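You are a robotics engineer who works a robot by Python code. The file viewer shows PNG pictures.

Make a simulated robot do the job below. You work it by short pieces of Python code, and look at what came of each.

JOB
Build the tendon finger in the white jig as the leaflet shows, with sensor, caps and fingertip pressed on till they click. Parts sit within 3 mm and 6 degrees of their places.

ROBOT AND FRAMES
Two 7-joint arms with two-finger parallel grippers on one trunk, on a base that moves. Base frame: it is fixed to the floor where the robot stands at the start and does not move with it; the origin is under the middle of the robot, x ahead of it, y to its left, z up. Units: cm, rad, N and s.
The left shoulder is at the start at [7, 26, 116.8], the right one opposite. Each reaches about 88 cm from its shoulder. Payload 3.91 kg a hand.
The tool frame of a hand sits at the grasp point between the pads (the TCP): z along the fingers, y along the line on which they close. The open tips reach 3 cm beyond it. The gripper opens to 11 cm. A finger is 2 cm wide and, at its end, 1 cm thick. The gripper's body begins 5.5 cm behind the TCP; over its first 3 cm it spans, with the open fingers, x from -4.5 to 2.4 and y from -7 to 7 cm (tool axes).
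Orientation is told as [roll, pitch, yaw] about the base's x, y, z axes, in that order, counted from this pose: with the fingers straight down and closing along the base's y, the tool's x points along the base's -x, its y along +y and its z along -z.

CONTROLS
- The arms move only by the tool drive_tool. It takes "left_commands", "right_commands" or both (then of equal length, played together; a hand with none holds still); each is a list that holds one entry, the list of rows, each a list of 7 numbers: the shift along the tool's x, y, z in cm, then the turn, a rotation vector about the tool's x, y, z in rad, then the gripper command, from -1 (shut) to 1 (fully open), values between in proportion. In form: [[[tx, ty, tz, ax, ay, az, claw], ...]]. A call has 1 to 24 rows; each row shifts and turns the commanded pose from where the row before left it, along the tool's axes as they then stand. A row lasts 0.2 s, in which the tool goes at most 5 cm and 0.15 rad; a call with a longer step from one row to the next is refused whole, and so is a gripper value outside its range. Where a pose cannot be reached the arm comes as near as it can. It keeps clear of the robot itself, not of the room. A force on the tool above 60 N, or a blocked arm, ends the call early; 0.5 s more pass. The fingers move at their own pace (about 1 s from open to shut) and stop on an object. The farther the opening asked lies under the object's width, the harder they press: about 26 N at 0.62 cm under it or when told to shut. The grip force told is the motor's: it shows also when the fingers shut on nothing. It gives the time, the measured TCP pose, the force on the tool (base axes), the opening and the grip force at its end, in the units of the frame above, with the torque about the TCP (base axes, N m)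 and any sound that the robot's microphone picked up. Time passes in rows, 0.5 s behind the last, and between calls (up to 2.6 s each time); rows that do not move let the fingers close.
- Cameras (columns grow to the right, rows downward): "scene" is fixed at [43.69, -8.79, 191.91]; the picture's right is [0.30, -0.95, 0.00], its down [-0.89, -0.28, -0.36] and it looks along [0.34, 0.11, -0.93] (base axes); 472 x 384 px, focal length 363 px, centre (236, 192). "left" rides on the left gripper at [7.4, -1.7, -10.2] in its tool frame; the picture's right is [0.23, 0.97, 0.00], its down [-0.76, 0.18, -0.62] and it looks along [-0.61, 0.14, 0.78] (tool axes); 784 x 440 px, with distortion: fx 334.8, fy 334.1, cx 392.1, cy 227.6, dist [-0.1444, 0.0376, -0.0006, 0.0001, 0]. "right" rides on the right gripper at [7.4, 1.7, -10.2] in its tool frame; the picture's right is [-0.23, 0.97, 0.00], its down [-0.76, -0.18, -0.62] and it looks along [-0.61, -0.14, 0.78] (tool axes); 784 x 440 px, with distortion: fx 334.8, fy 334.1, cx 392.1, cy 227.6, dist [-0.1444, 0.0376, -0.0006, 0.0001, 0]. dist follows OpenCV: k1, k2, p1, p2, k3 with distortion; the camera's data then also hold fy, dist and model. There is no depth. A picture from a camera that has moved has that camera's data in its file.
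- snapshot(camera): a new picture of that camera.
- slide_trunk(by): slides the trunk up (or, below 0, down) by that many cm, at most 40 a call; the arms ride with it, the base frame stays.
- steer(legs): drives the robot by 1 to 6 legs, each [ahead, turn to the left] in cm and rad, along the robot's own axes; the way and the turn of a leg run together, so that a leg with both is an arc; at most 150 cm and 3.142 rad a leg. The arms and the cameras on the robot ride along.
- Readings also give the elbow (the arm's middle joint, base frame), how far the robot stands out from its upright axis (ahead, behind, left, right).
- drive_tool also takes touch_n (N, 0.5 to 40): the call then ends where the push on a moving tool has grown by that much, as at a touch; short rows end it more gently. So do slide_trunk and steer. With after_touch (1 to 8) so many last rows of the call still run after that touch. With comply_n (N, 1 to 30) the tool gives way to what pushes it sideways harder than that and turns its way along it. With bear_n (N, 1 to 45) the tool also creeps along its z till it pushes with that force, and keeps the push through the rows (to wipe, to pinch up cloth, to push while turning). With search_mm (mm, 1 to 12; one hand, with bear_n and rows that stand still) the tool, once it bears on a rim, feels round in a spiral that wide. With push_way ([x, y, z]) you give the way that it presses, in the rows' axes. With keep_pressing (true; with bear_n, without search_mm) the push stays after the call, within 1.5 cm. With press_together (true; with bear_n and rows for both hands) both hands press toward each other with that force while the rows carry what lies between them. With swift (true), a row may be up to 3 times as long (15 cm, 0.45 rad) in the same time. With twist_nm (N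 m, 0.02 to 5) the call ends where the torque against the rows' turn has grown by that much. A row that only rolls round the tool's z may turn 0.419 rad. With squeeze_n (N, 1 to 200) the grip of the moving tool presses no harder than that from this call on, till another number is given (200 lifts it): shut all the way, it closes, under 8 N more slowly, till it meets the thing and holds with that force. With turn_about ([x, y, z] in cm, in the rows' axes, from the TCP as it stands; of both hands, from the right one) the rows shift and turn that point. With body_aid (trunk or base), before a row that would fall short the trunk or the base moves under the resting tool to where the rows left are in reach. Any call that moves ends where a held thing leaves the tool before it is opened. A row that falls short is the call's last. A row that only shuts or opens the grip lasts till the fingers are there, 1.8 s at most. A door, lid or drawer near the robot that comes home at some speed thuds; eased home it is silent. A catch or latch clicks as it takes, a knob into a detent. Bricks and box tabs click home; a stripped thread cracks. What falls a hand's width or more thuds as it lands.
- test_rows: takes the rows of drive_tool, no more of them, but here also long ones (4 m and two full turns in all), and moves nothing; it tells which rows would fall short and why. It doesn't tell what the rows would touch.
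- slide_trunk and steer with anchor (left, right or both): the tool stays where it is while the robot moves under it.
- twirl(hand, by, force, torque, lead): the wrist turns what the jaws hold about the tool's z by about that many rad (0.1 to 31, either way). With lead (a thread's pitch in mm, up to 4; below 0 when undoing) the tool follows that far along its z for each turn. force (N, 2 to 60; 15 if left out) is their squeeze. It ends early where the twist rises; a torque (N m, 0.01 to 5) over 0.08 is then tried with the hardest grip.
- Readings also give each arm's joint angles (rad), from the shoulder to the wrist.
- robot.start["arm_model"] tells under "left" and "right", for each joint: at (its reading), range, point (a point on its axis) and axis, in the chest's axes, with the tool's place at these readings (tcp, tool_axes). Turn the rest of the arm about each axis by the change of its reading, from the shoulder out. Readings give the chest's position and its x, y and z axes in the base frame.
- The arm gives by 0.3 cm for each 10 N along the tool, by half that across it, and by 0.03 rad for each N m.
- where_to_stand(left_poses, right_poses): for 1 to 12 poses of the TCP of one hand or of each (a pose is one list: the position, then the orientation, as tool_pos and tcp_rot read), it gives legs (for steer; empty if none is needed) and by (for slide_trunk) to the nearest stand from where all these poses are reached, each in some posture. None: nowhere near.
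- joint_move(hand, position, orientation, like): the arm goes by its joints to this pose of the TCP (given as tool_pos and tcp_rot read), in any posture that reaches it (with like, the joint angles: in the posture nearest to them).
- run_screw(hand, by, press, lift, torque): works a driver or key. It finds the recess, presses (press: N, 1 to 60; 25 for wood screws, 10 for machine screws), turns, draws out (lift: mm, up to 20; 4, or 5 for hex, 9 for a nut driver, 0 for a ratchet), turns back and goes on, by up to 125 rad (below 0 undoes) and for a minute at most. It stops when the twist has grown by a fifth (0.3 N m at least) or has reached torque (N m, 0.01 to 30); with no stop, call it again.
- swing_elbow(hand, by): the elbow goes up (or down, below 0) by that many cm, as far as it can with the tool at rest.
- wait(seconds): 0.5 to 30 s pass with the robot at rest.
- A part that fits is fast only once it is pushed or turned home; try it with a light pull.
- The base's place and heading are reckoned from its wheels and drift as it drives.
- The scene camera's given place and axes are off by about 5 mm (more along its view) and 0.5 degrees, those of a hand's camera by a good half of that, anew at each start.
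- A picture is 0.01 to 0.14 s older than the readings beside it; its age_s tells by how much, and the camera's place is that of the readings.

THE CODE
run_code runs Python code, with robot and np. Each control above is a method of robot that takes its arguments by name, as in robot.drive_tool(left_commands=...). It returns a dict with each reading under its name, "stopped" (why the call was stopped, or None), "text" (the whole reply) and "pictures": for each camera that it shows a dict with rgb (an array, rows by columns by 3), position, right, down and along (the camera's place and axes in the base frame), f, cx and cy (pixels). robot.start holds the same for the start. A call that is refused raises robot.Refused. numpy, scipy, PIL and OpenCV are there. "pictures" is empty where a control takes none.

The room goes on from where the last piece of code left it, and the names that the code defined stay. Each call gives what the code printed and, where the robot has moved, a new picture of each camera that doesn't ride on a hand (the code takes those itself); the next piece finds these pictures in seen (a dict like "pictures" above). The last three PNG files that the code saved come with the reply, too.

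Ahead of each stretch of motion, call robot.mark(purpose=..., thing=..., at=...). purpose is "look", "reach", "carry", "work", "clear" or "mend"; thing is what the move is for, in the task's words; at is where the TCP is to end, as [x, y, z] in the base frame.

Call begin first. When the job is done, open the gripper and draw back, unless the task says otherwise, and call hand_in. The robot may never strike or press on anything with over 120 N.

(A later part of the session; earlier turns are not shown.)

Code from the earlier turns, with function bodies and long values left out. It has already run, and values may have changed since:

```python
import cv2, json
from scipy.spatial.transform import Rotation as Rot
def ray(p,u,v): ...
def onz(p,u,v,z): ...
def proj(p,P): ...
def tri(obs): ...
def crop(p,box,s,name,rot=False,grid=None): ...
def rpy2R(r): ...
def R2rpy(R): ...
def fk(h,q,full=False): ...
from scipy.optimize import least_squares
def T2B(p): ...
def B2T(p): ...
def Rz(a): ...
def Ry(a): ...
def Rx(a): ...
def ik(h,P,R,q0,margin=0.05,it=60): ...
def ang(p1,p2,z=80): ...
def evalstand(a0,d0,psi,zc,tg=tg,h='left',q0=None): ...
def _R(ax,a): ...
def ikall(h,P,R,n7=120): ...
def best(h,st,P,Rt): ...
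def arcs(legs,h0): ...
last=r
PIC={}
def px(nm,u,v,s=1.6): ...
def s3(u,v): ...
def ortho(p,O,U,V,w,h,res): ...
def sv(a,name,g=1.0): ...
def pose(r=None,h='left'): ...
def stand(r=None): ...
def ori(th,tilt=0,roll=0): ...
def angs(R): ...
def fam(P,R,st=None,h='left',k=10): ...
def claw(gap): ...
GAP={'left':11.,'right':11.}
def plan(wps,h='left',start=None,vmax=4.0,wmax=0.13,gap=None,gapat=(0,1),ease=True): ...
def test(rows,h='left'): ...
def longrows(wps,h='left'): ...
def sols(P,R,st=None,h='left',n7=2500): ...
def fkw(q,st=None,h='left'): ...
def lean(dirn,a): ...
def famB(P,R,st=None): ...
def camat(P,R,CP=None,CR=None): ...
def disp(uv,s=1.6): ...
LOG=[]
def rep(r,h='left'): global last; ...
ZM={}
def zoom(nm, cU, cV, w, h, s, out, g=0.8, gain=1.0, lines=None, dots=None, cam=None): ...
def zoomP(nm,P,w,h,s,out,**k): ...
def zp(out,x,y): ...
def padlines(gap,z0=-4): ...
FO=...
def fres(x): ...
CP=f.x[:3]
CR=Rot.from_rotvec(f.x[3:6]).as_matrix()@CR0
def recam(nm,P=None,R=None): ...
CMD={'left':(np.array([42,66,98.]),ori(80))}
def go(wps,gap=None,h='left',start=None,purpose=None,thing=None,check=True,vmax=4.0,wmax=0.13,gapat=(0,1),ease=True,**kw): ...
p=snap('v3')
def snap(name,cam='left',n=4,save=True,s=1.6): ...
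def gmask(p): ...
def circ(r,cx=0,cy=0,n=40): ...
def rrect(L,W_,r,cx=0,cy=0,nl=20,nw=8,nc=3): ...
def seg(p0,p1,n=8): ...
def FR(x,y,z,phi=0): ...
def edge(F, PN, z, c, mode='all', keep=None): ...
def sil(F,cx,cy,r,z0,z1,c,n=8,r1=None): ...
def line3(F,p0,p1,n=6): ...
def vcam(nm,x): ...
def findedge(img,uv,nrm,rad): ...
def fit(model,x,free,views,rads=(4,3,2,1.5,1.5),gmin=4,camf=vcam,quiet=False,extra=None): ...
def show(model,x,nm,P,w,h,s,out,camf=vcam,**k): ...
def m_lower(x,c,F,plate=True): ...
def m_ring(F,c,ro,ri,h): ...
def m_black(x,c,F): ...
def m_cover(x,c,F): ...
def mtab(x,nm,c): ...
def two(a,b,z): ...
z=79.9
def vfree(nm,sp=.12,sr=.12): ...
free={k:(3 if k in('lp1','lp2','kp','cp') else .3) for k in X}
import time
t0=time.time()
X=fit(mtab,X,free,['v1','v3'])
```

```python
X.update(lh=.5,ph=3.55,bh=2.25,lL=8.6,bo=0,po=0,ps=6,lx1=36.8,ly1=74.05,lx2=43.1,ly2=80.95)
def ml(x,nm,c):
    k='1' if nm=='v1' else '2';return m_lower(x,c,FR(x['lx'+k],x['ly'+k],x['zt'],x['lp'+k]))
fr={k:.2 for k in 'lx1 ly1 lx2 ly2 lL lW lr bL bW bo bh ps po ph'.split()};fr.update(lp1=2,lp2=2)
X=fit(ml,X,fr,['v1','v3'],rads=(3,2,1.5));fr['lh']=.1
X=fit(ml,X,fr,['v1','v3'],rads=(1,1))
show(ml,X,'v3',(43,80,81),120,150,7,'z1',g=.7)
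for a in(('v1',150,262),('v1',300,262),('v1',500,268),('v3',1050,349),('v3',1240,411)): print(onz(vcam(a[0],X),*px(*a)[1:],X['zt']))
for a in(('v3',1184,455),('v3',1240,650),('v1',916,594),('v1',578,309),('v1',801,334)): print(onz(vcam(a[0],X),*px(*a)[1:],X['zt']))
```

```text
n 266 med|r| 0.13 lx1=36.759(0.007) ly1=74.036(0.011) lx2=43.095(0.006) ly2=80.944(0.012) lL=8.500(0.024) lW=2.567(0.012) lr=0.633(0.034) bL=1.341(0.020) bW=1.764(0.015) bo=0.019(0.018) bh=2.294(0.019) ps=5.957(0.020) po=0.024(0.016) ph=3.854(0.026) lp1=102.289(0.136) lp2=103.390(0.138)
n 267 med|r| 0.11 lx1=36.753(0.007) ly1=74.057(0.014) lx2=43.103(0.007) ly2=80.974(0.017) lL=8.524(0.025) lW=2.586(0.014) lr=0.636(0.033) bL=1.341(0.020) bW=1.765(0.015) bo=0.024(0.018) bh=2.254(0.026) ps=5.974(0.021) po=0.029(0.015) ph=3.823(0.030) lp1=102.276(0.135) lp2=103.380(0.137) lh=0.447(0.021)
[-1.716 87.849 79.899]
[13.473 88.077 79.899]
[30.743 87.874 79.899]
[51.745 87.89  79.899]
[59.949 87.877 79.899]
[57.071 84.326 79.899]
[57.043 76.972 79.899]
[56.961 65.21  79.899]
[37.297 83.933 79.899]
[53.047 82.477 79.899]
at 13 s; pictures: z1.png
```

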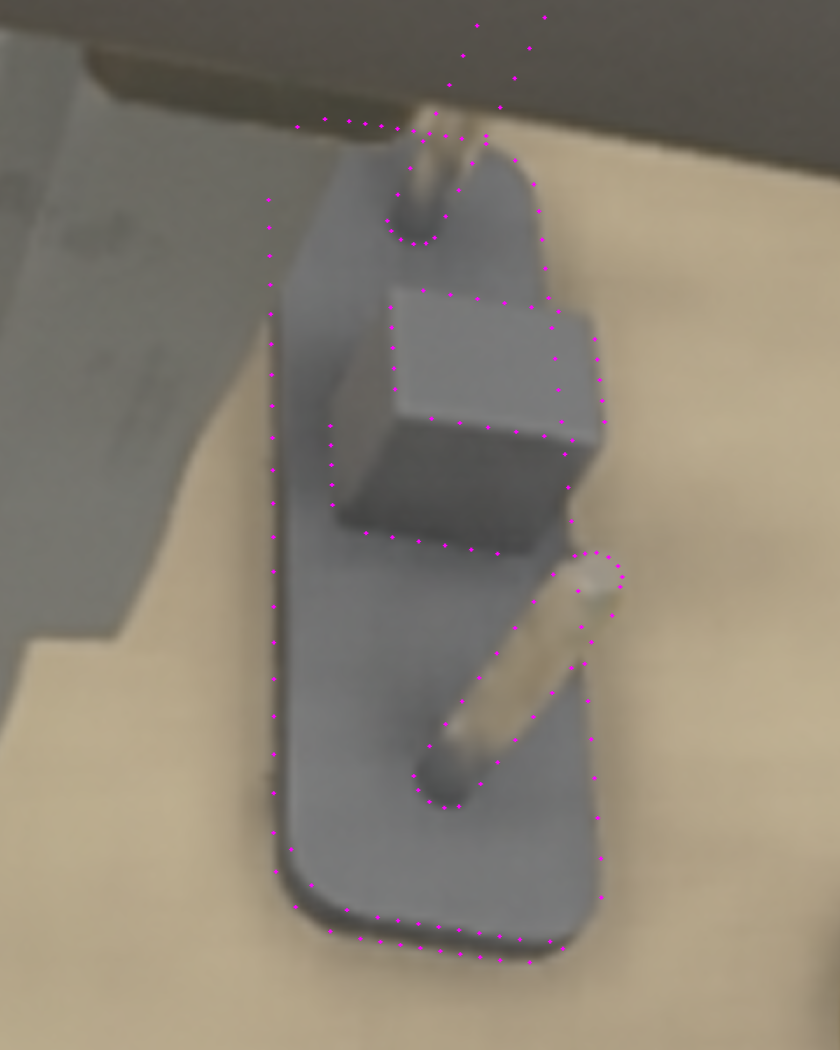

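```python
CR=cv2.Rodrigues(np.radians([X['cr0'],X['cr1'],X['cr2']]))[0]@CR;X.update(cr0=0,cr1=0,cr2=0)
ZM['zz']=('v2',)+tuple(proj(PIC['v2'],np.array((36.9,74.05,81)))[0])+(1200,1200,6)
FO+=[((1,1),4.15,zp('zz',309,439)[1:]),((-1,1),4.15,zp('zz',383,228)[1:]),((1,-1),4.15,zp('zz',871,562)[1:])]
def fres(x):
    c=camat([0,0,0],np.eye(3),x[:3],CR)
    return np.concatenate([(proj(c,np.array([sx*x[3],sy*(g/2+x[4]),3.]))[0]-uv) for (sx,sy),g,uv in FO])
f=least_squares(fres,[7.4,-1.7,-10.2,1,0]);print(f.x,f.fun);CP=f.x[:3]
def tipp(p,R): return (np.array(p,float)-3*R[:,2],R)
ZT=79.9
Rg=ori(103.4,8)
r=go([tipp((40.5,78,85.6),ori(103,5)),tipp((43.1,80.95,84.8),Rg),tipp((43.1,80.95,ZT+1.05),Rg)],gap=3.8,vmax=2.5,purpose='reach',thing='grey link with two pins')
p=snap('v4');print(p['P123'],CMD['left'][0])
Y=fit(ml,X,dict(lx2=.3,ly2=.3,lp2=2,zt=.3),['v4'],rads=(6,4,3,2,1.5))
print(p['R'].T@(np.array([Y['lx2'],Y['ly2'],Y['zt']+1.6])-p['P']),angs(p['R']))
show(ml,Y,'v4',(43,80,81),160,200,5,'z1',g=.7);
```

```text
[  7.443  -1.534 -10.739   0.984   0.087] [ 0.136 -0.579 -0.083  0.17  -0.151  0.559 -0.059  0.365  0.088 -0.304  0.134 -0.559 -0.018  0.278]
t 15.1 stop: None | P [43.18 80.47 83.9 ] fk [43.34 80.55 83.97] ang [103.42   7.91  -0.11] F [-0.4  0.1 -0.5] M [ 0.01 -0.   -0.02] gap 3.86 grip 0.1 
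   q [1.609, 1.878, -2.346, 1.599, -0.764, -0.15, 2.641] stand [ 61.22   8.73  25.38 128.72] {"left joints allow a turn about the tool's z of": [5.76, -0.698]}
[[43.183 80.471 83.9  ]
 [43.266 80.619 83.919]
 [43.338 80.549 83.966]] [43.197 80.544 83.921]
n 133 med|r| 0.22 lx2=43.139(0.006) ly2=80.921(0.008) lp2=103.360(0.074) zt=80.057(0.017)
[-0.078  0.036  2.304] [103.513   7.885  -0.076]
at 15 s; pictures: scene, v4.png, z1.png
```

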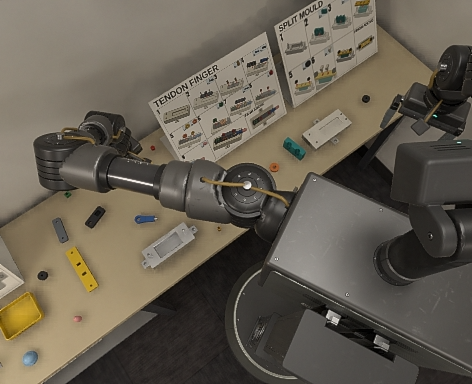

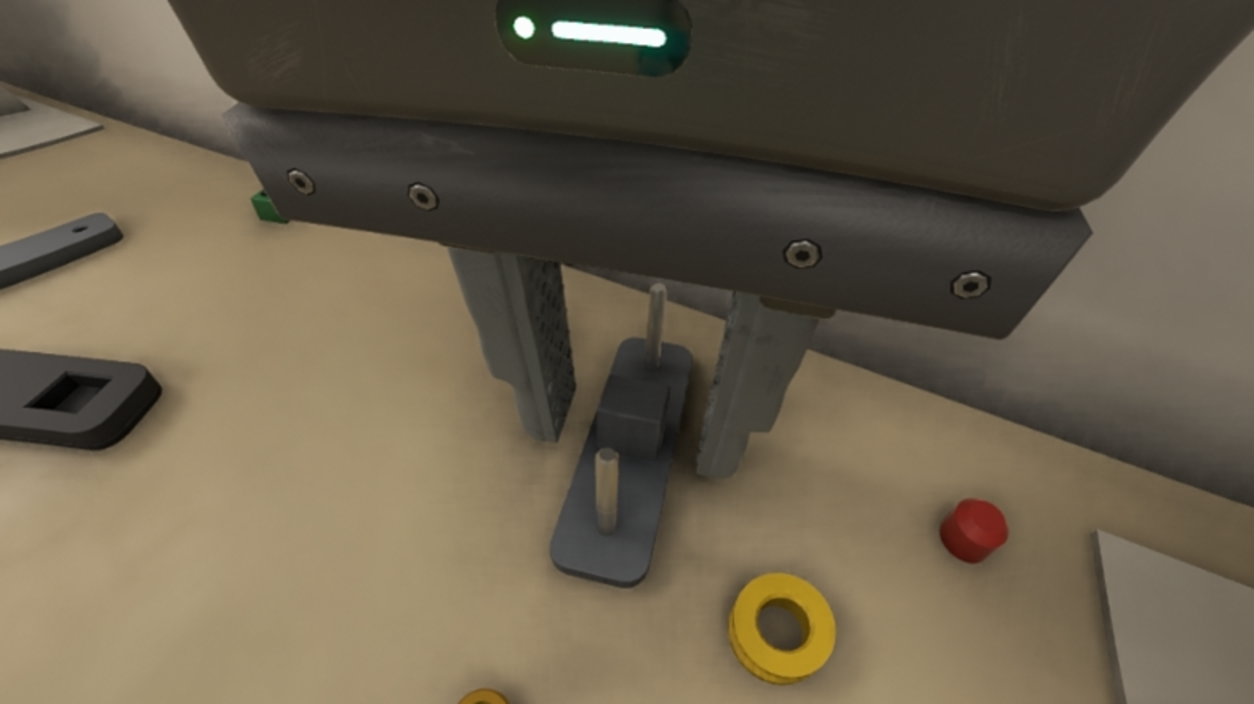

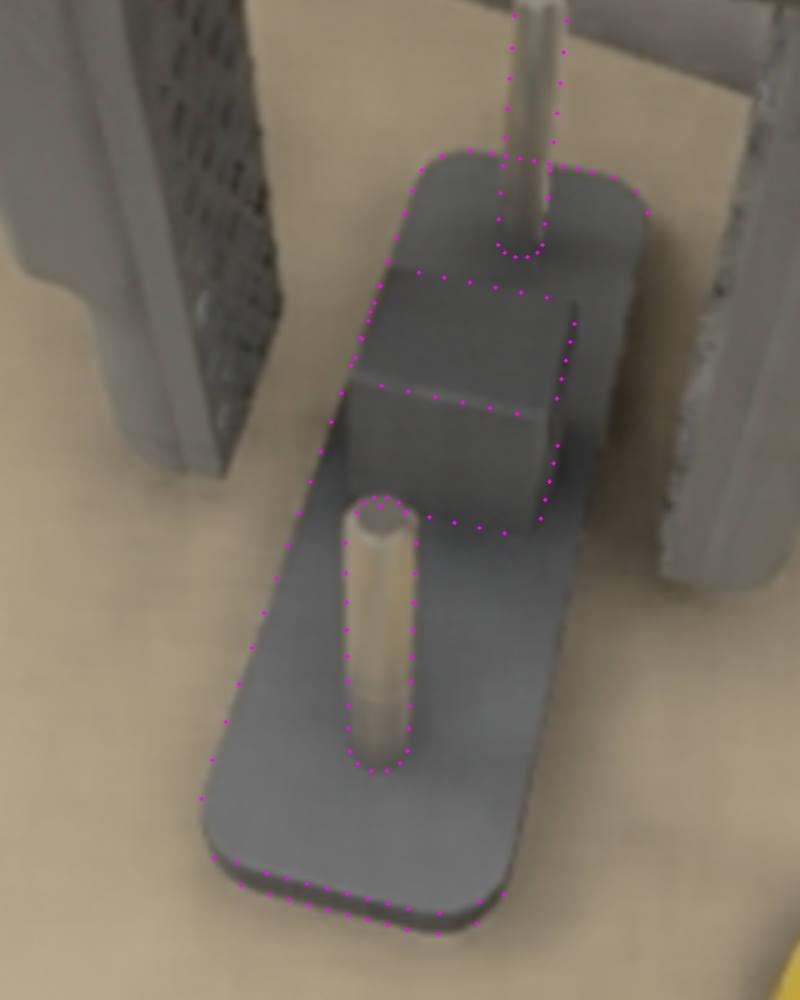

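```python
ZT=80.1;X['zt']=ZT
def grip(gap,h='left',n=1,**kw):
    r=rep(robot.drive_tool(**{h+'_commands':[[[0,0,0,0,0,0,claw(gap)]]*n]},**kw),h);GAP[h]=gap;return r
r=grip(0,squeeze_n=200)
p=snap('v5');print(p['P123'])
Y=fit(ml,Y,dict(lx2=.3,ly2=.3,lp2=2,zt=.3),['v5'],rads=(4,3,2,1.5))
print(p['R'].T@(np.array([Y['lx2'],Y['ly2'],Y['zt']+1.6])-p['P']),angs(p['R']))
show(ml,Y,'v5',(43,80,81),160,200,5,'z1',g=.7);
Rj=ori(0,8)
w=[tipp((43.1,80.6,84.5),Rg),((44,72,91),lean(108,0)@ori(85)),((49,63.5,92),lean(105,8)@ori(60)),((58,61.5,92),lean(88,10)@ori(38)),((70,60,92),lean(62,8)@ori(18)),((88,54,91.5),ori(3,3)),tipp((106,51.2,87.5),Rj)]
rows,path=plan(w,start=CMD['left'],vmax=4.6,wmax=.14);test(rows);print(path.round(1))
```

```text
t 15.8 stop: None | P [43.15 80.5  83.89] fk [43.26 80.62 83.95] ang [103.42   7.91  -0.11] F [ 0.1 -0.9  0.3] M [-0.   -0.01  0.01] gap 1.67 grip 25.7 
   q [1.609, 1.876, -2.347, 1.595, -0.764, -0.148, 2.641] stand [ 61.18   8.71  25.38 128.72] {'left_mean force': [-0.03, -0.04, 0.09], 'right_mean force': [-0.24, 0.24, -0.25], "left joints allow a turn about the tool's z of": [5.76, -0.698]}
[[43.152 80.498 83.89 ]
 [43.229 80.638 83.907]
 [43.256 80.62  83.955]]
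n 92 med|r| 0.22 lx2=43.134(0.007) ly2=80.935(0.009) lp2=103.337(0.099) zt=80.082(0.021)
[-0.048 -0.003  2.264] [103.514   7.874  -0.085]
23 every row is in reach
[[ 43.2  80.5  85.5 103.4   8.    0. ]
 [ 43.2  79.6  88.3 102.6   7.6   0. ]
 [ 43.5  76.4  89.9  95.7   4.3   0. ]
 [ 43.8  73.4  90.7  88.6   1.3   0. ]
 [ 44.4  70.5  91.2  81.3  -1.1  -0.3]
 [ 45.5  67.6  91.6  74.   -3.2  -2. ]
 [ 47.2  65.   91.9  66.6  -4.8  -4.2]
 [ 49.2  63.4  92.   59.   -5.7  -5.8]
 [ 51.8  62.6  92.   51.3  -6.1  -6.7]
 [ 55.2  62.   92.   43.5  -6.3  -7.5]
 [ 58.9  61.4  92.   35.8  -6.4  -7.7]
 [ 63.   60.9  92.   28.2  -6.3  -7.1]
 [ 67.3  60.4  92.   21.1  -6.   -6.2]
 [ 71.7  59.6  92.   15.8  -5.5  -5.1]
 [ 75.9  58.3  91.9  11.4  -3.8  -3.6]
 [ 80.   56.7  91.8   7.6  -1.4  -1.9]
 [ 84.1  55.1  91.6   4.7   1.2  -0.5]
 [ 88.4  53.9  91.5   2.9   3.1   0. ]
 [ 92.7  53.   91.3   1.8   4.6   0. ]
 [ 97.1  52.3  91.    0.8   5.9   0. ]
 [101.4  51.6  90.8   0.2   7.1   0. ]
 [104.3  51.3  90.6   0.    7.7   0. ]
 [105.6  51.2  90.5   0.    8.    0. ]]
at 16 s; pictures: scene, v5.png, z1.png
```

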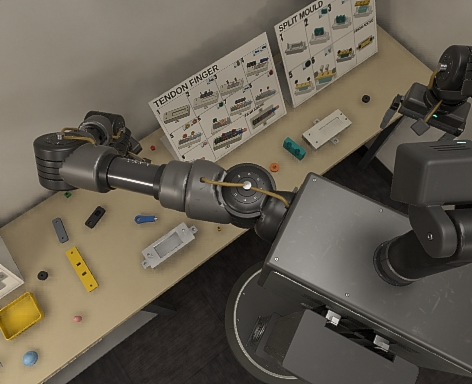

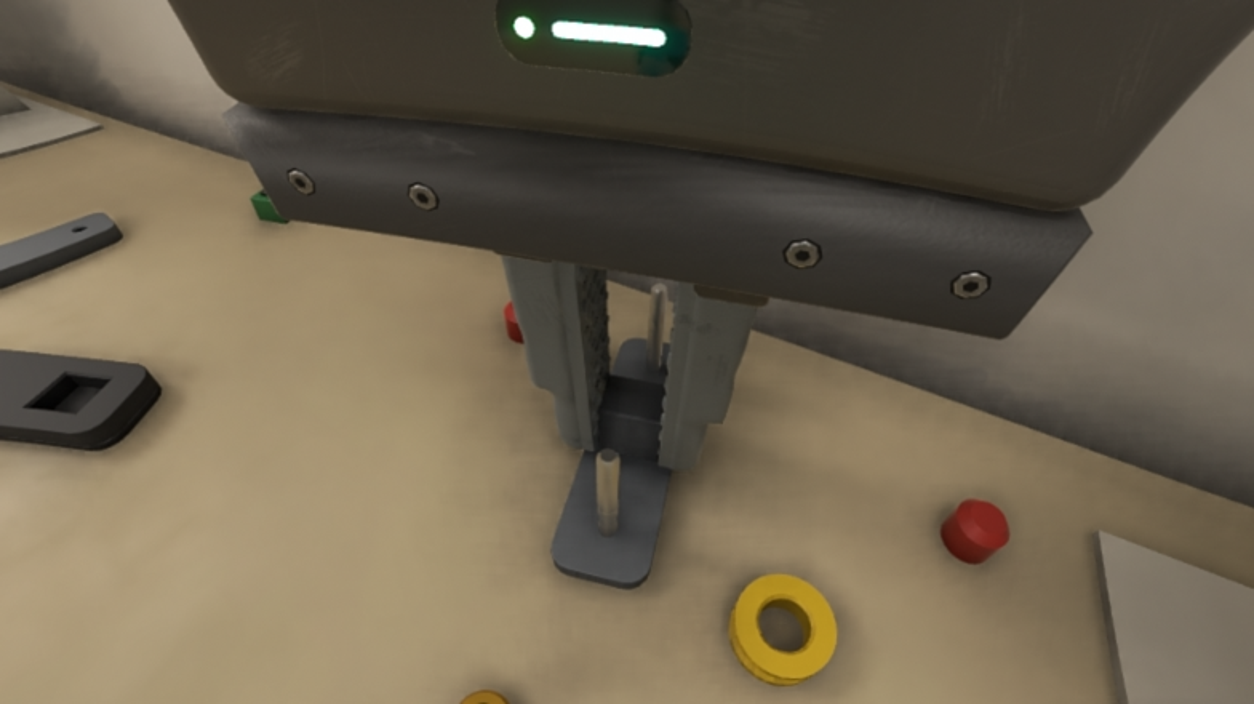

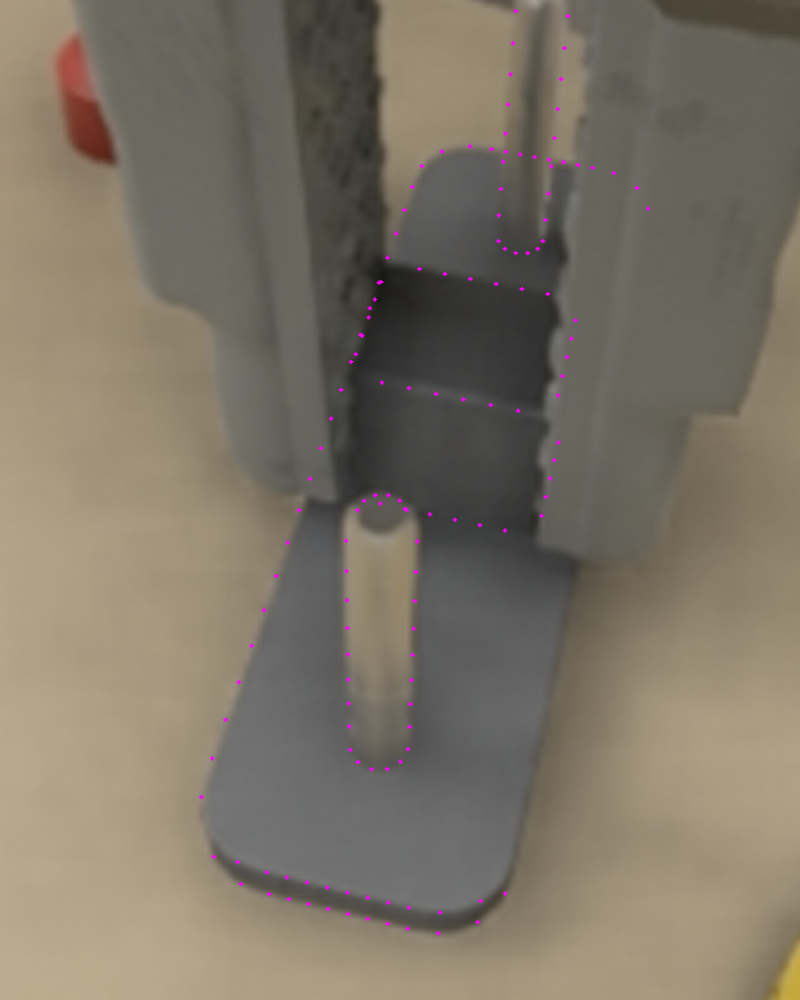

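```python
def boxpts(x0,x1,y0,y1,z0,z1,st=1.):
    g=np.stack(np.meshgrid(*[np.linspace(a,b,max(2,int((b-a)/st)+1)) for a,b in((x0,x1),(y0,y1),(z0,z1))]),-1).reshape(-1,3);return g
def handpts(gap):
    g=gap/2
    return np.vstack([boxpts(-4.5,2.4,-7,7,-8.5,-5.5),boxpts(-5.1,4,-7.5,7.5,-13,-8.5),boxpts(-5.1,5.1,-6,6,-25,-13,2),boxpts(5,11,-5,1.5,-15,-8),boxpts(-1,1,-g-1.7,g+1.7,-5.5,.6),boxpts(-1,1,-g-1,g+1,.6,3)])
def clearance(path,gap):
    H=handpts(gap);o={}
    for x in path:
        Q=H@ori(*x[3:]).T+x[:3];a,d,z=Q.T
        tri_=np.maximum(-(d-65.1)*.866+(z-80.1)*.5,z-106)
        for k,(a0,a1) in dict(leaf=(56.9,99.1),leaf2=(102,146),leaf3=(-46,-2.5)).items():
            da=np.maximum(a0-a,a-a1);v=np.where((da>0)&(tri_>0),np.hypot(da,tri_),np.maximum(da,tri_)).min();o[k]=min(o.get(k,99),v)
        o['wall']=min(o.get('wall',99),87.9-d.max());o['table']=min(o.get('table',99),z.min()-ZT)
    return {k:round(float(v),1) for k,v in o.items()}
def inhand(nm,F):
    p=PIC[nm];return p['R'].T@(F[0]-p['P']),p['R'].T@F[1]
HL=inhand('v5',FR(Y['lx2'],Y['ly2'],Y['zt'],Y['lp2']))
w=[tipp((43.1,80.6,84.5),Rg),((44,72,91),ori(85)),((49,63.5,92),lean(105,8)@ori(60)),((58,61.5,92),lean(88,10)@ori(38)),((70,60,92),lean(62,8)@ori(18)),((88,58.5,91.5),ori(3,3)),tipp((105.5,57,87.5),Rj)]
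rows,path=plan(w,start=CMD['left'],vmax=4.6,wmax=.14);c=clearance(path,1.7);print(c)
if min(c['leaf'],c['wall'])>1:
    r=go(w,vmax=4.6,wmax=.14,purpose='carry',thing='grey link with two pins')
    p=snap('v6');print(p['P123'],CMD['left'][0])
    zoomP('v6',(105,51,82.5),240,240,5,'z1',g=1.3)
```

```text
{'leaf': 3.4, 'leaf2': 8.7, 'leaf3': 37.5, 'wall': 1.9, 'table': 2.3}
t 20.6 stop: None | P [105.33  57.06  90.49] fk [105.36  57.13  90.54] ang [0.   7.85 0.06] F [ 0.1  0.8 -0.1] M [ 0.    0.01 -0.01] gap 1.67 grip 25.9 
   q [1.484, 0.501, -1.861, 1.368, -1.107, -0.068, 1.998] stand [ 61.24   8.69  25.38 128.68] {"left joints allow a turn about the tool's z of": [5.236, -1.047]}
[[105.335  57.057  90.49 ]
 [105.439  57.152  90.415]
 [105.365  57.128  90.535]] [105.082  57.     90.471]
at 21 s; pictures: scene, v6.png, z1.png
```

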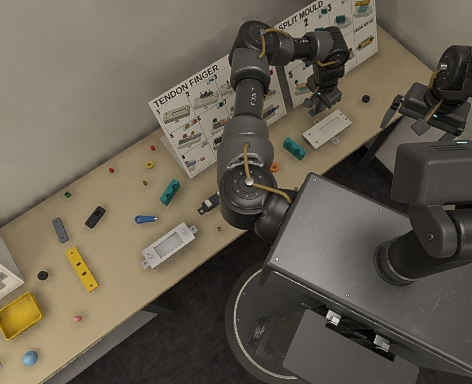

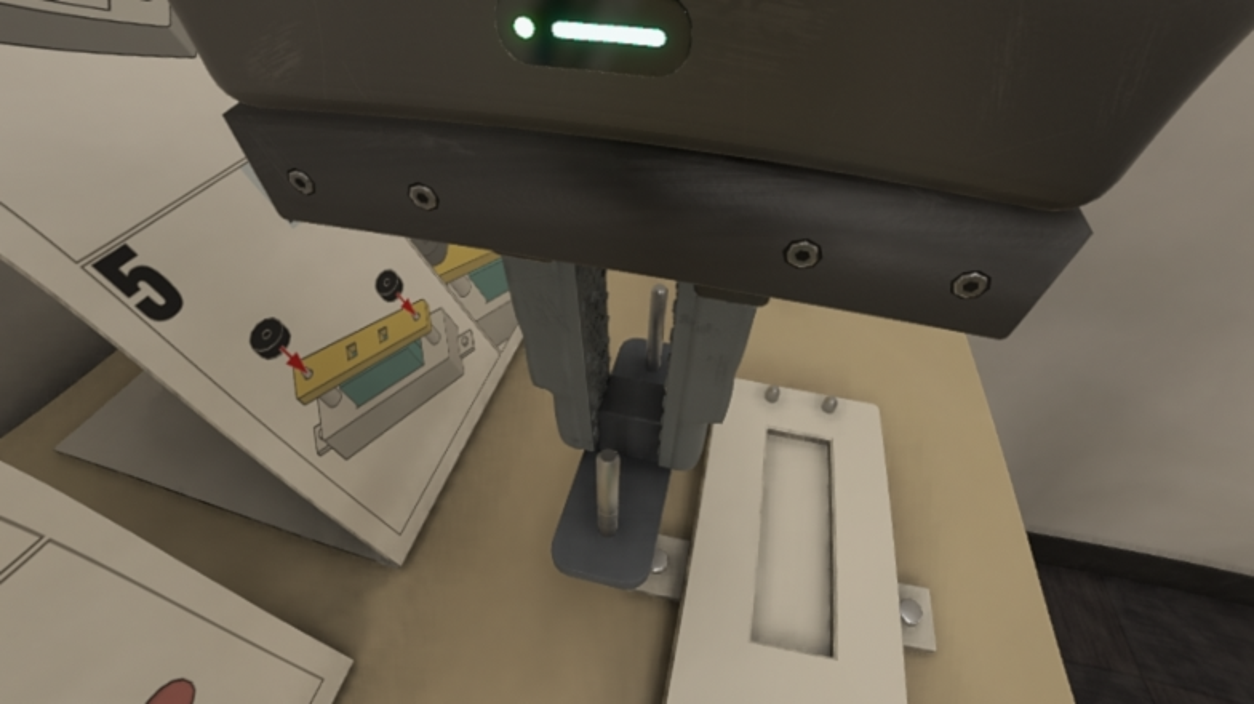

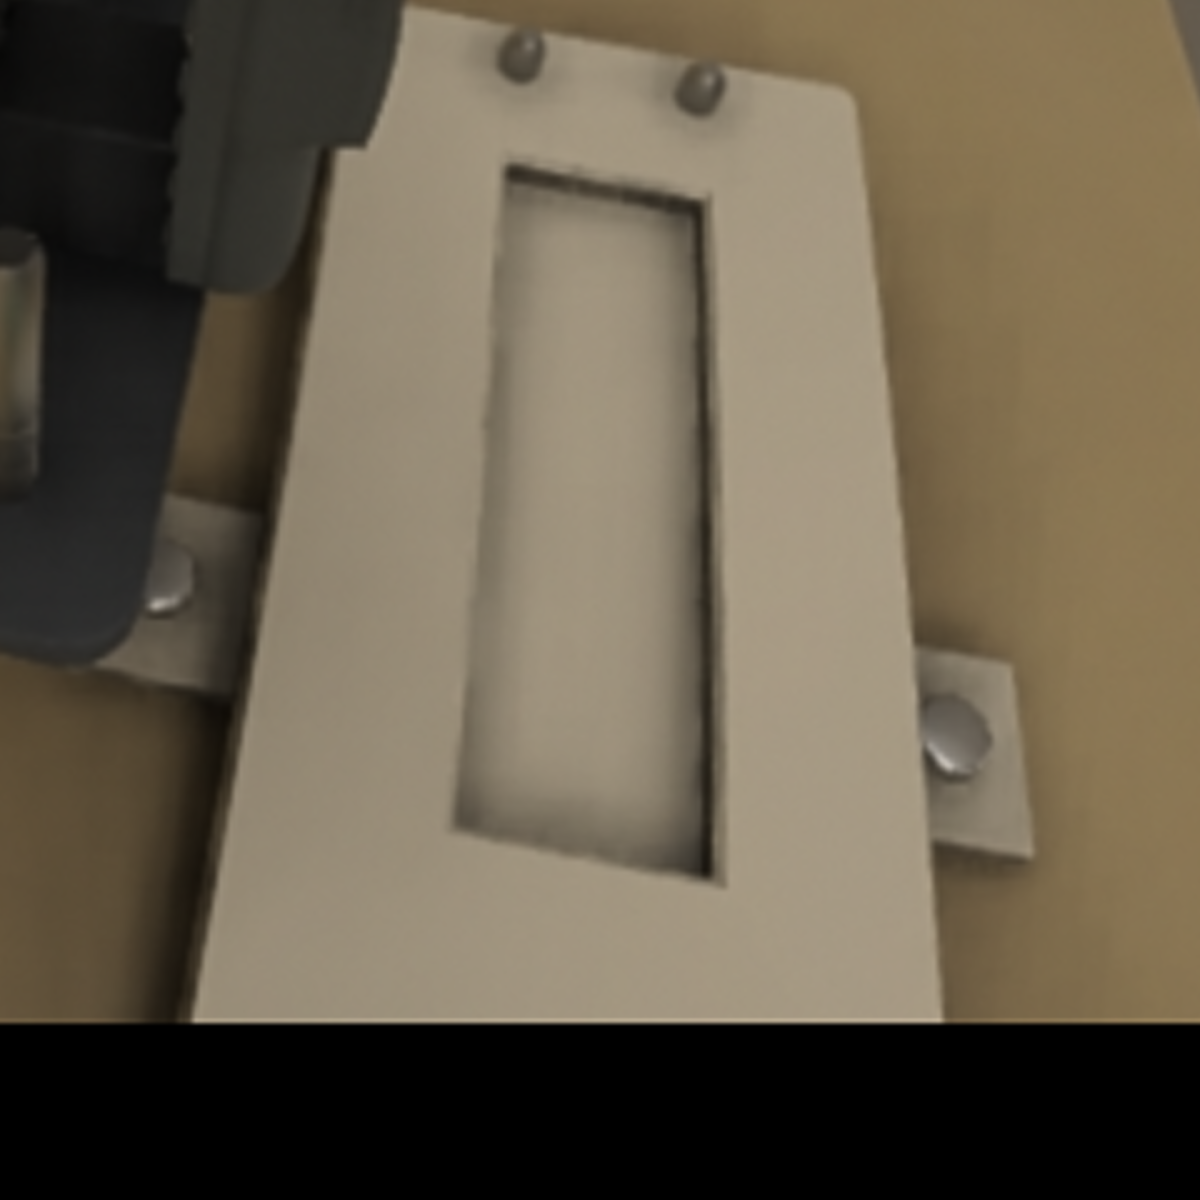

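```python
for nm in('v0','v1','v3'): recam(nm)
print('screw',tri([px('v0',929,515),zp('z1',956,735)]),onz(*zp('z1',956,735),ZT+.5),onz(*zp('z1',162,578),ZT+.5))
print('pocket corner',tri([px('v0',893,507),zp('z1',727,887)]))
for z in(82.3,82.6,82.9,83.2):
    print(z,[onz(*zp('z1',*a),z)[:2].round(2).tolist() for a in((451,830),(727,887),(712,195),(505,160),(857,90),(942,1000),(198,1000),(520,63),(697,96))])
    print('   ',[onz(*px('v0',*a),z)[:2].round(2).tolist() for a in((812,522),(887,575),(841,522),(880,545))])
zoom('v0',550,315,110,110,9,'z2',g=1.5);
```

```text
screw (array([105.314,  45.886,  79.692]), [0.161, 0.161]) [105.056  46.189  80.6  ] [105.029  55.749  80.6  ]
pocket corner (array([102.277,  49.578,  82.251]), [0.047, 0.047])
82.3 [[102.3, 52.37], [102.29, 49.55], [111.08, 49.54], [111.01, 52.34], [113.46, 47.33], [101.59, 47.41], [100.2, 54.58], [112.79, 52.21], [112.79, 49.69]]
    [[96.69, 54.84], [96.44, 47.67], [98.2, 52.82], [98.39, 49.2]]
82.6 [[102.21, 52.42], [102.19, 49.65], [110.83, 49.64], [110.76, 52.4], [113.18, 47.47], [101.51, 47.54], [100.14, 54.59], [112.51, 52.27], [112.51, 49.79]]
    [[96.55, 54.86], [96.29, 47.74], [98.04, 52.85], [98.23, 49.25]]
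82.9 [[102.11, 52.47], [102.09, 49.75], [110.59, 49.74], [110.52, 52.45], [112.89, 47.61], [101.42, 47.68], [100.08, 54.61], [112.24, 52.32], [112.24, 49.89]]
    [[96.4, 54.88], [96.15, 47.81], [97.89, 52.88], [98.07, 49.31]]
83.2 [[102.01, 52.53], [102.0, 49.85], [110.34, 49.85], [110.28, 52.51], [112.61, 47.75], [101.34, 47.82], [100.02, 54.63], [111.97, 52.38], [111.97, 49.99]]
    [[96.25, 54.9], [96.0, 47.87], [97.73, 52.92], [97.91, 49.37]]
at 21 s; pictures: z2.png
```

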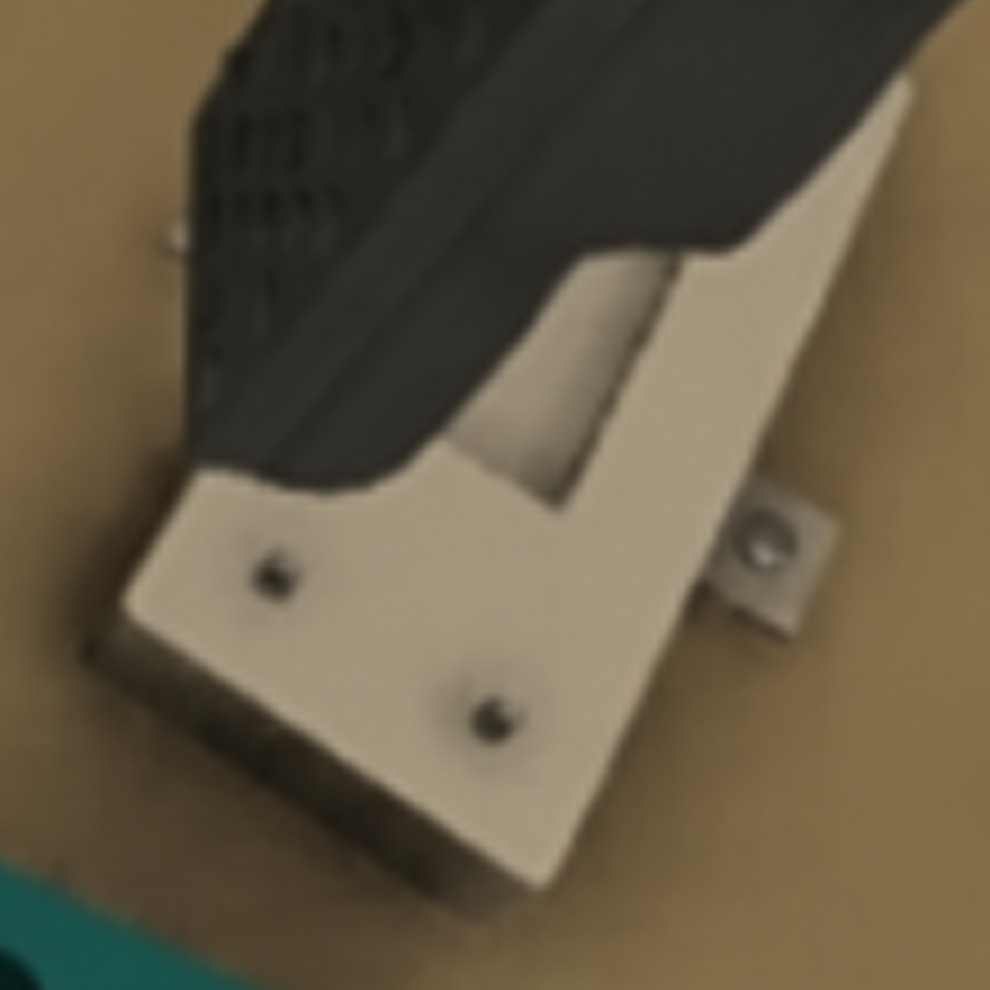

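```python
def place(Hd,F):
    R=F[1]@Hd[1].T;return (F[0]-R@Hd[0],R)
def at(nm,x=None):
    p=PIC[nm];d=np.array([(x or {}).get('%s_%d'%(nm,i),0.) for i in range(6)])
    return p['P']+d[:3],cv2.Rodrigues(np.radians(d[3:]))[0]@p['R']
r=go([place(HL,FR(106.55,52,85.3,0)),place(HL,FR(106.7,50.95,83.4,0))],start=at('v6'),vmax=2.5,purpose='carry',thing='grey link with two pins')
p=snap('v7');print(p['P123'],CMD['left'][0])
def m_jig(x,c,pocket=True,near=True):
    F=FR(x['jx'],x['jy'],x['jz'],x['jp']);o=rrect(x['jL'],x['jW'],.25,x['jo'],nl=50,nw=20,nc=1);zt=x['zj']-x['jz']
    E=[edge(F,o,0,c,'wide')]
    if pocket: E+=[edge(F,rrect(x['jpL'],x['jpW'],0,nl=24,nw=12,nc=0),0,c,'front'),edge(F,rrect(x['jpL']-2*x['jc'],x['jpW']-2*x['jc'],0,nl=24,nw=12,nc=0),-x['jc'],c,'back')]
    for s in(1,-1):
        E+=[edge(F,rrect(x['jtL'],2*x['jtW'],0,x['jo'],s*x['jW']/2,nl=10,nw=20,nc=0),zt+.3,c,keep=lambda P,N:np.abs(P[:,1])>4.6)]
        E+=[edge(F,circ(.25,x['jfx'],s*x['jfy'],n=12),0,c,'front'),sil(F,x['jfx'],s*x['jfy'],.25,.05,.4,c,n=3),edge(F,circ(.25,x['jnx'],s*x['jny'],n=12),0,c,'front'),sil(F,x['jnx'],s*x['jny'],.25,.05,.4,c,n=3)]
    return E
def occl(E,c,hulls,m=3):
    out=[];Hs=[cv2.convexHull(proj(c,h_).astype(np.float32))[:,0] for h_ in hulls]
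    for X_,T_,v in E:
        uv=proj(c,X_);v=v.copy()
        for H in Hs:
            d=np.roll(H,-1,0)-H;n_=np.c_[d[:,1],-d[:,0]]/np.linalg.norm(d,axis=1)[:,None];n_*=np.sign(((H-H.mean(0))*n_).sum(1))[:,None]
            v&=((uv[:,None]-H[None])*n_).sum(2).max(1)>m
        out.append((X_,T_,v))
    return out
def hull(F,PN,z0,z1): return np.vstack([np.c_[PN[0],np.full(len(PN[0]),z)]@F[1].T+F[0] for z in(z0,z1)])
def heldF(Hd,nm,x): P,R=at(nm,x);return (P+R@Hd[0],R@Hd[1])
def mj(x,nm,c): 
    E=m_jig(x,c)
    return E if nm=='v0' else occl(E,c,[hull(heldF(HL,nm,x),rrect(8.6,2.6,.6,nl=1,nw=1),0,.5)])
J=dict(jx=106.72,jy=50.95,jz=82.25,jp=0,jL=16.9,jW=7.2,jo=-1.65,zj=80.0,jpL=8.85,jpW=2.85,jc=.1,jtL=2.4,jtW=2.3,jfx=6.15,jfy=1.26,jnx=-8.4,jny=1.8)
fr={k:.2 for k in J};fr.update(jp=1,jc=.02,jz=.4);[fr.update(vfree(n_)) for n_ in('v0','v6','v7')]
J=fit(mj,J,fr,['v0','v6','v7'],rads=(4,3,2,1.5))
show(mj,J,'v6',(106,51,82.5),200,220,5,'z1',g=1.1);show(mj,J,'v7',(105,51,82.5),280,260,4.5,'z2',g=1);
```

```text
t 22.1 stop: None | P [106.16  50.78  87.11] fk [106.09  50.81  87.13] ang [0.   7.85 0.06] F [-0.5 -0.6 -0.3] M [ 0.03 -0.01  0.03] gap 1.67 grip 26.7 
   q [1.405, 0.398, -1.84, 1.384, -1.098, -0.162, 2.101] stand [ 61.22   8.7   25.38 128.68] {"left joints allow a turn about the tool's z of": [5.411, -1.047]}
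[[106.162  50.782  87.11 ]
 [106.247  50.843  87.092]
 [106.092  50.814  87.131]] [106.342  50.955  87.236]
n 423 med|r| 0.08 jx=106.659(0.087) jy=50.990(0.070) jz=82.306(0.100) jp=-0.157(0.081) jL=16.759(0.071) jW=7.160(0.035) jo=-1.599(0.019) zj=79.989(0.116) jpL=8.772(0.050) jpW=2.770(0.025) jc=0.067(0.013) jtL=2.350(0.017) jtW=2.175(0.019) jfx=5.966(0.034) jfy=1.260(0.013) jnx=-8.138(0.049) jny=1.848(0.018) v0_0=0.047(0.094) v0_1=-0.018(0.082) v0_2=0.095(0.105) v0_3=-0.058(0.104) v0_4=-0.081(0.101) v0_5=0.029(0.090) v6_0=-0.001(0.072) v6_1=0.002(0.071) v6_2=-0.017(0.078) v6_3=-0.024(0.101) v6_4=0.008(0.102) v6_5=-0.065(0.086) v7_0=-0.024(0.071) v7_1=0.002(0.071) v7_2=-0.079(0.075) v7_3=-0.014(0.084) v7_4=-0.089(0.097) v7_5=0.039(0.083)
at 22 s; pictures: scene, v7.png, z1.png, z2.png
```

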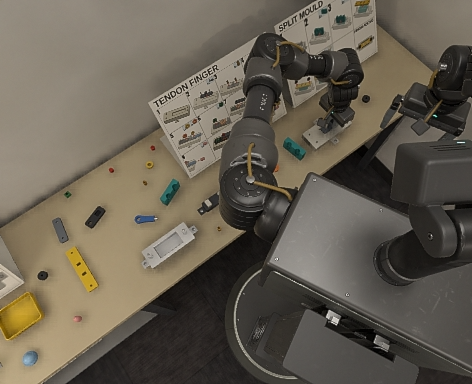

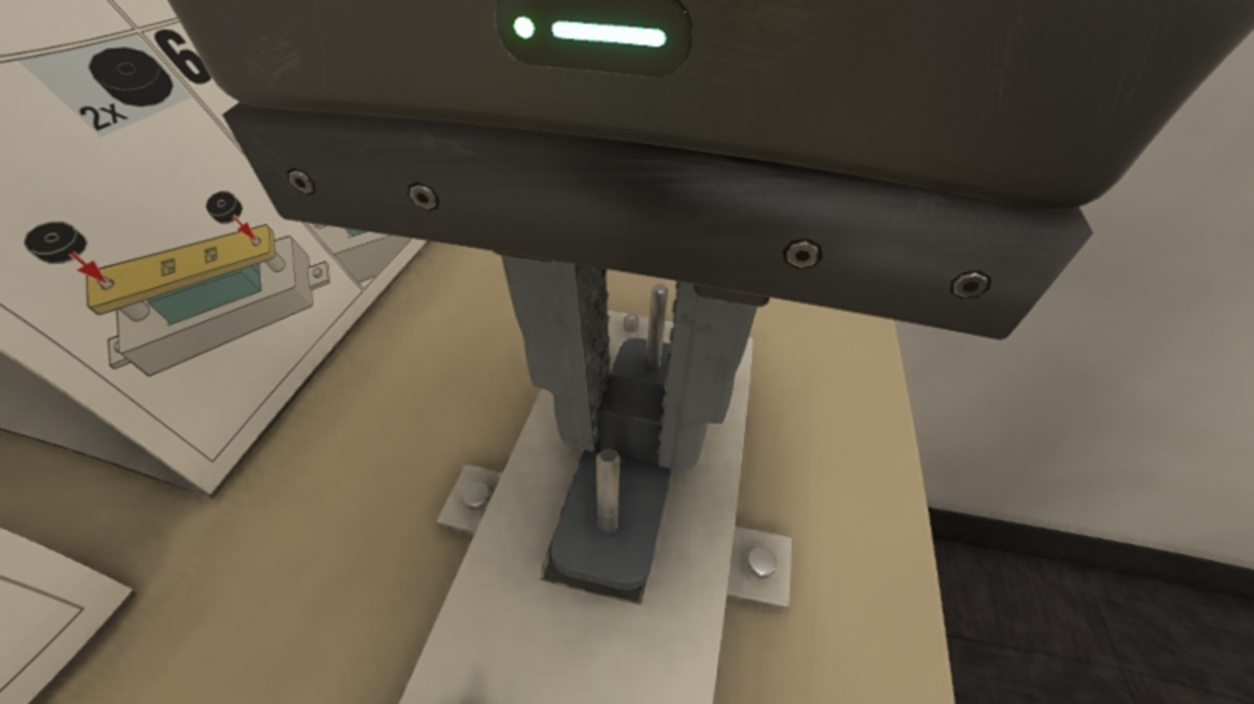

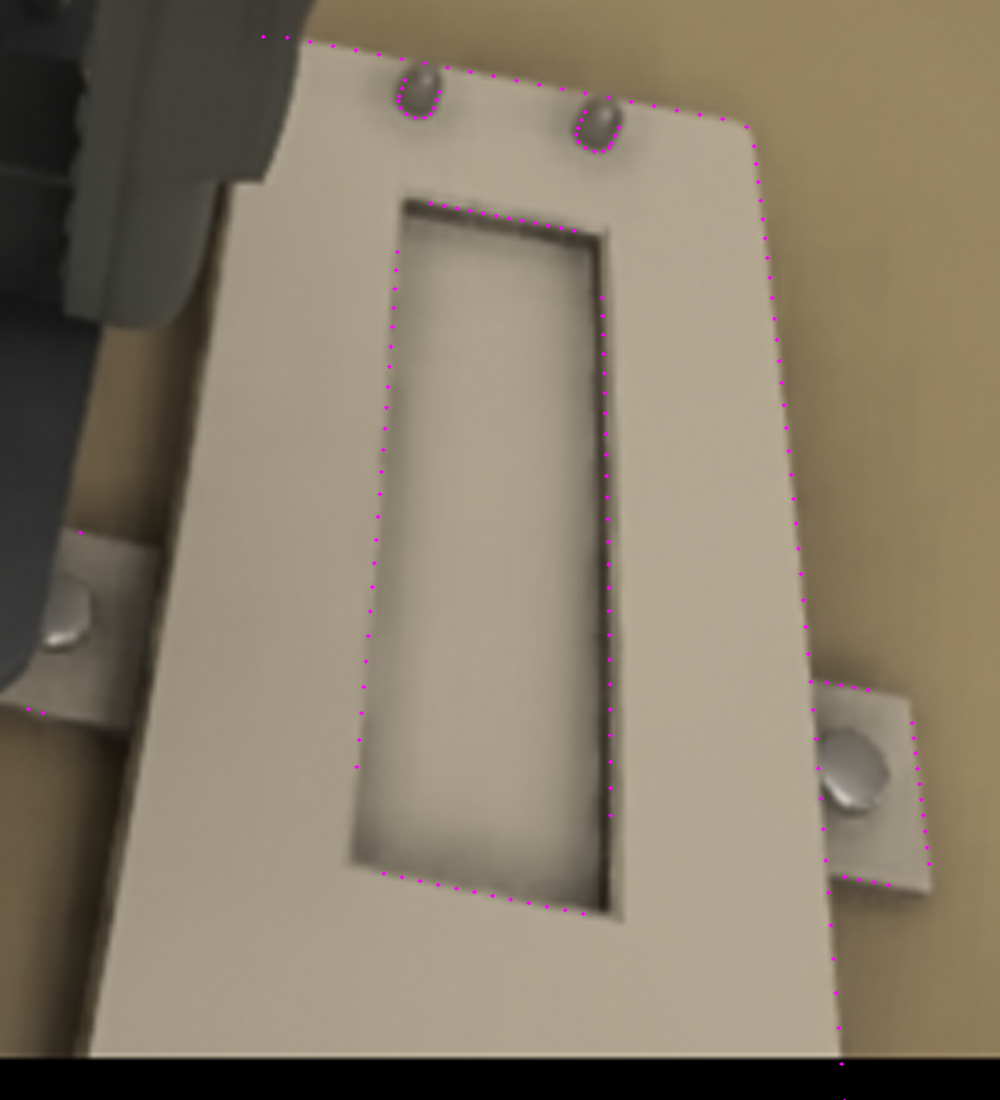

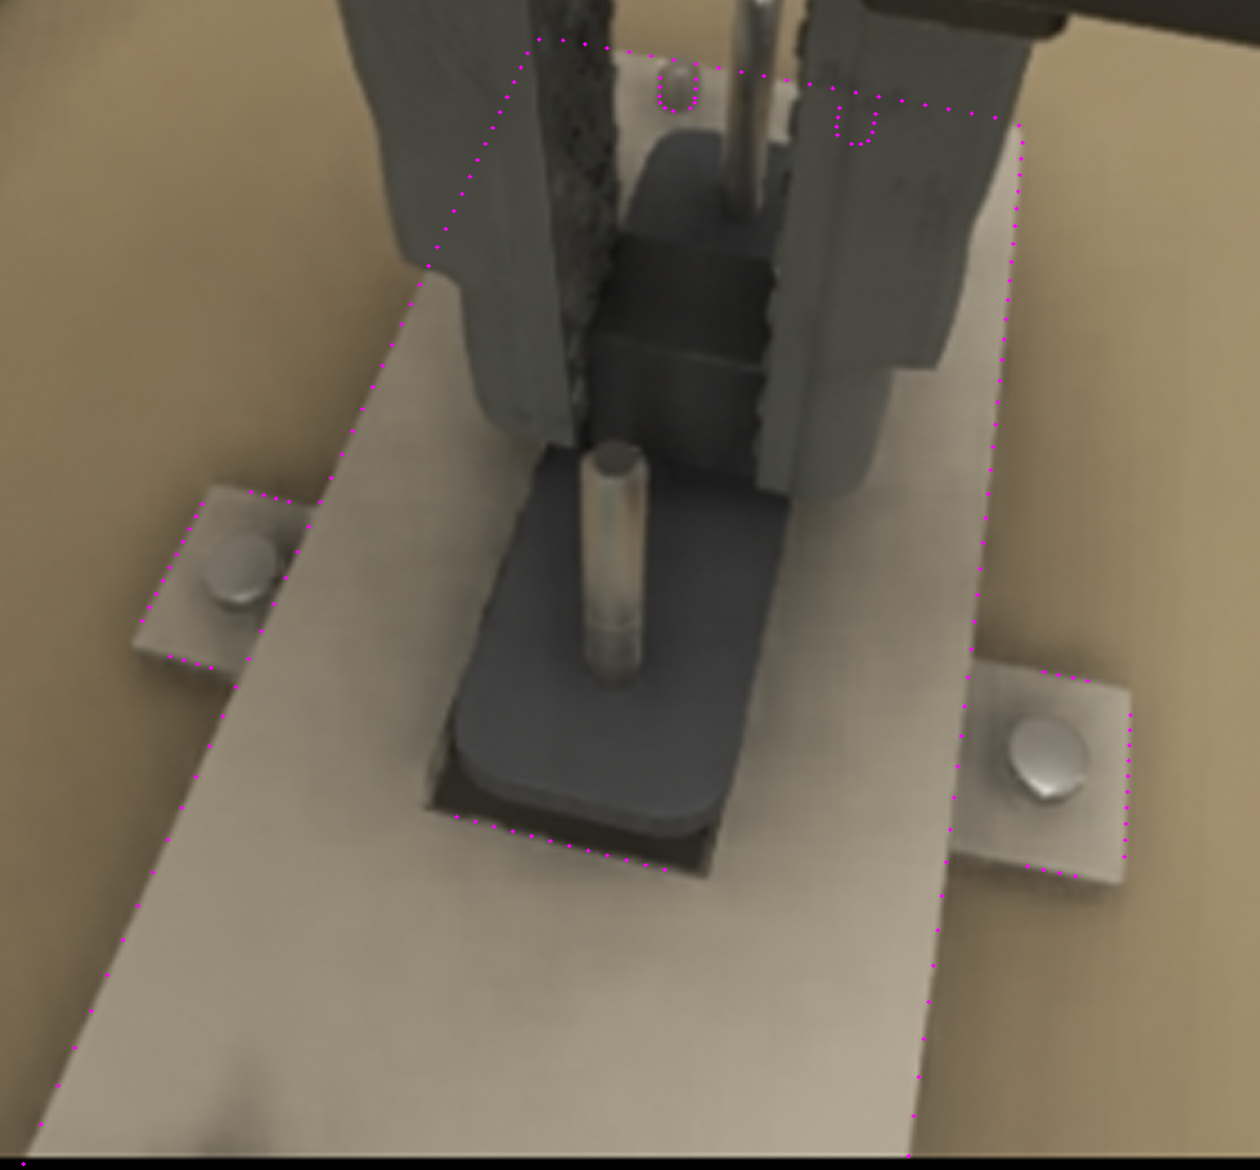

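```python
def relJ(F,x=None):
    x=x or J;Fj=FR(x['jx'],x['jy'],x['jz'],x['jp']);return (Fj[1].T@(F[0]-Fj[0])).round(3),Rot.from_matrix(Fj[1].T@F[1]).as_euler('xyz',degrees=True).round(2)
def JF(x_,y_,z_,phi=0):
    Fj=FR(J['jx'],J['jy'],J['jz'],J['jp']);return (Fj[0]+Fj[1]@np.array([x_,y_,z_],float),Fj[1]@Rz(phi))
def Hmod(Hd,x): return (Hd[0]+np.array([x.get('h%d'%i,0.) for i in range(3)]),cv2.Rodrigues(np.radians([x.get('h%d'%i,0.) for i in range(3,6)]))[0]@Hd[1])
hfree={'h0':.1,'h1':.1,'h2':.1,'h3':1,'h4':2,'h5':1}
Y=fit(lambda x,nm,c:m_lower(x,c,heldF(Hmod(HL,x),nm,x)),{**X,**J},hfree,['v6','v7'],rads=(2,1.5))
print(relJ(heldF(HL,'v7',J)),relJ(heldF(Hmod(HL,Y),'v7',J)))
r=go([place(HL,JF(0,0,.2))],start=at('v7',J),vmax=.5,purpose='carry',thing='grey link with two pins')
p=snap('v8',save=False);print(p['P123'],CMD['left'][0])
J=fit(mj,J,vfree('v8'),['v8']);print(relJ(heldF(HL,'v8',J)),relJ(heldF(Hmod(HL,Y),'v8',J)))
show(mj,J,'v8',(105,51,82.5),280,260,4.5,'z2',g=.8);
```

```text
n 184 med|r| 0.23 h0=0.021(0.008) h1=-0.017(0.006) h2=-0.029(0.017) h3=0.304(0.128) h4=0.202(0.104) h5=0.023(0.063)
(array([-0.156, -0.174,  0.891]), array([ 0.11, -0.03,  0.07])) (array([-0.181, -0.191,  0.917]), array([-0.19,  0.17,  0.  ]))
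t 23.0 stop: None | P [106.26  51.07  86.45] fk [106.38  51.13  86.55] ang [ 0.06  7.85 -0.06] F [ 0.1  0.3 -0.3] M [ 0.   -0.04 -0.01] gap 1.67 grip 26.1 
   q [1.395, 0.393, -1.843, 1.356, -1.084, -0.159, 2.082] stand [ 61.22   8.71  25.38 128.68] {"left joints allow a turn about the tool's z of": [5.411, -1.047]}
picture not still 659
[[106.262  51.074  86.45 ]
 [106.416  51.248  86.538]
 [106.376  51.126  86.553]] [106.301  50.996  86.342]
n 133 med|r| 0.08 v8_0=0.009(0.009) v8_1=-0.059(0.008) v8_2=-0.128(0.009) v8_3=-0.053(0.077) v8_4=-0.067(0.076) v8_5=0.042(0.039)
(array([0.062, 0.101, 0.244]), array([ 0.09, -0.04,  0.17])) (array([0.037, 0.084, 0.27 ]), array([-0.21,  0.16,  0.1 ]))
at 23 s; pictures: scene, z2.png
```

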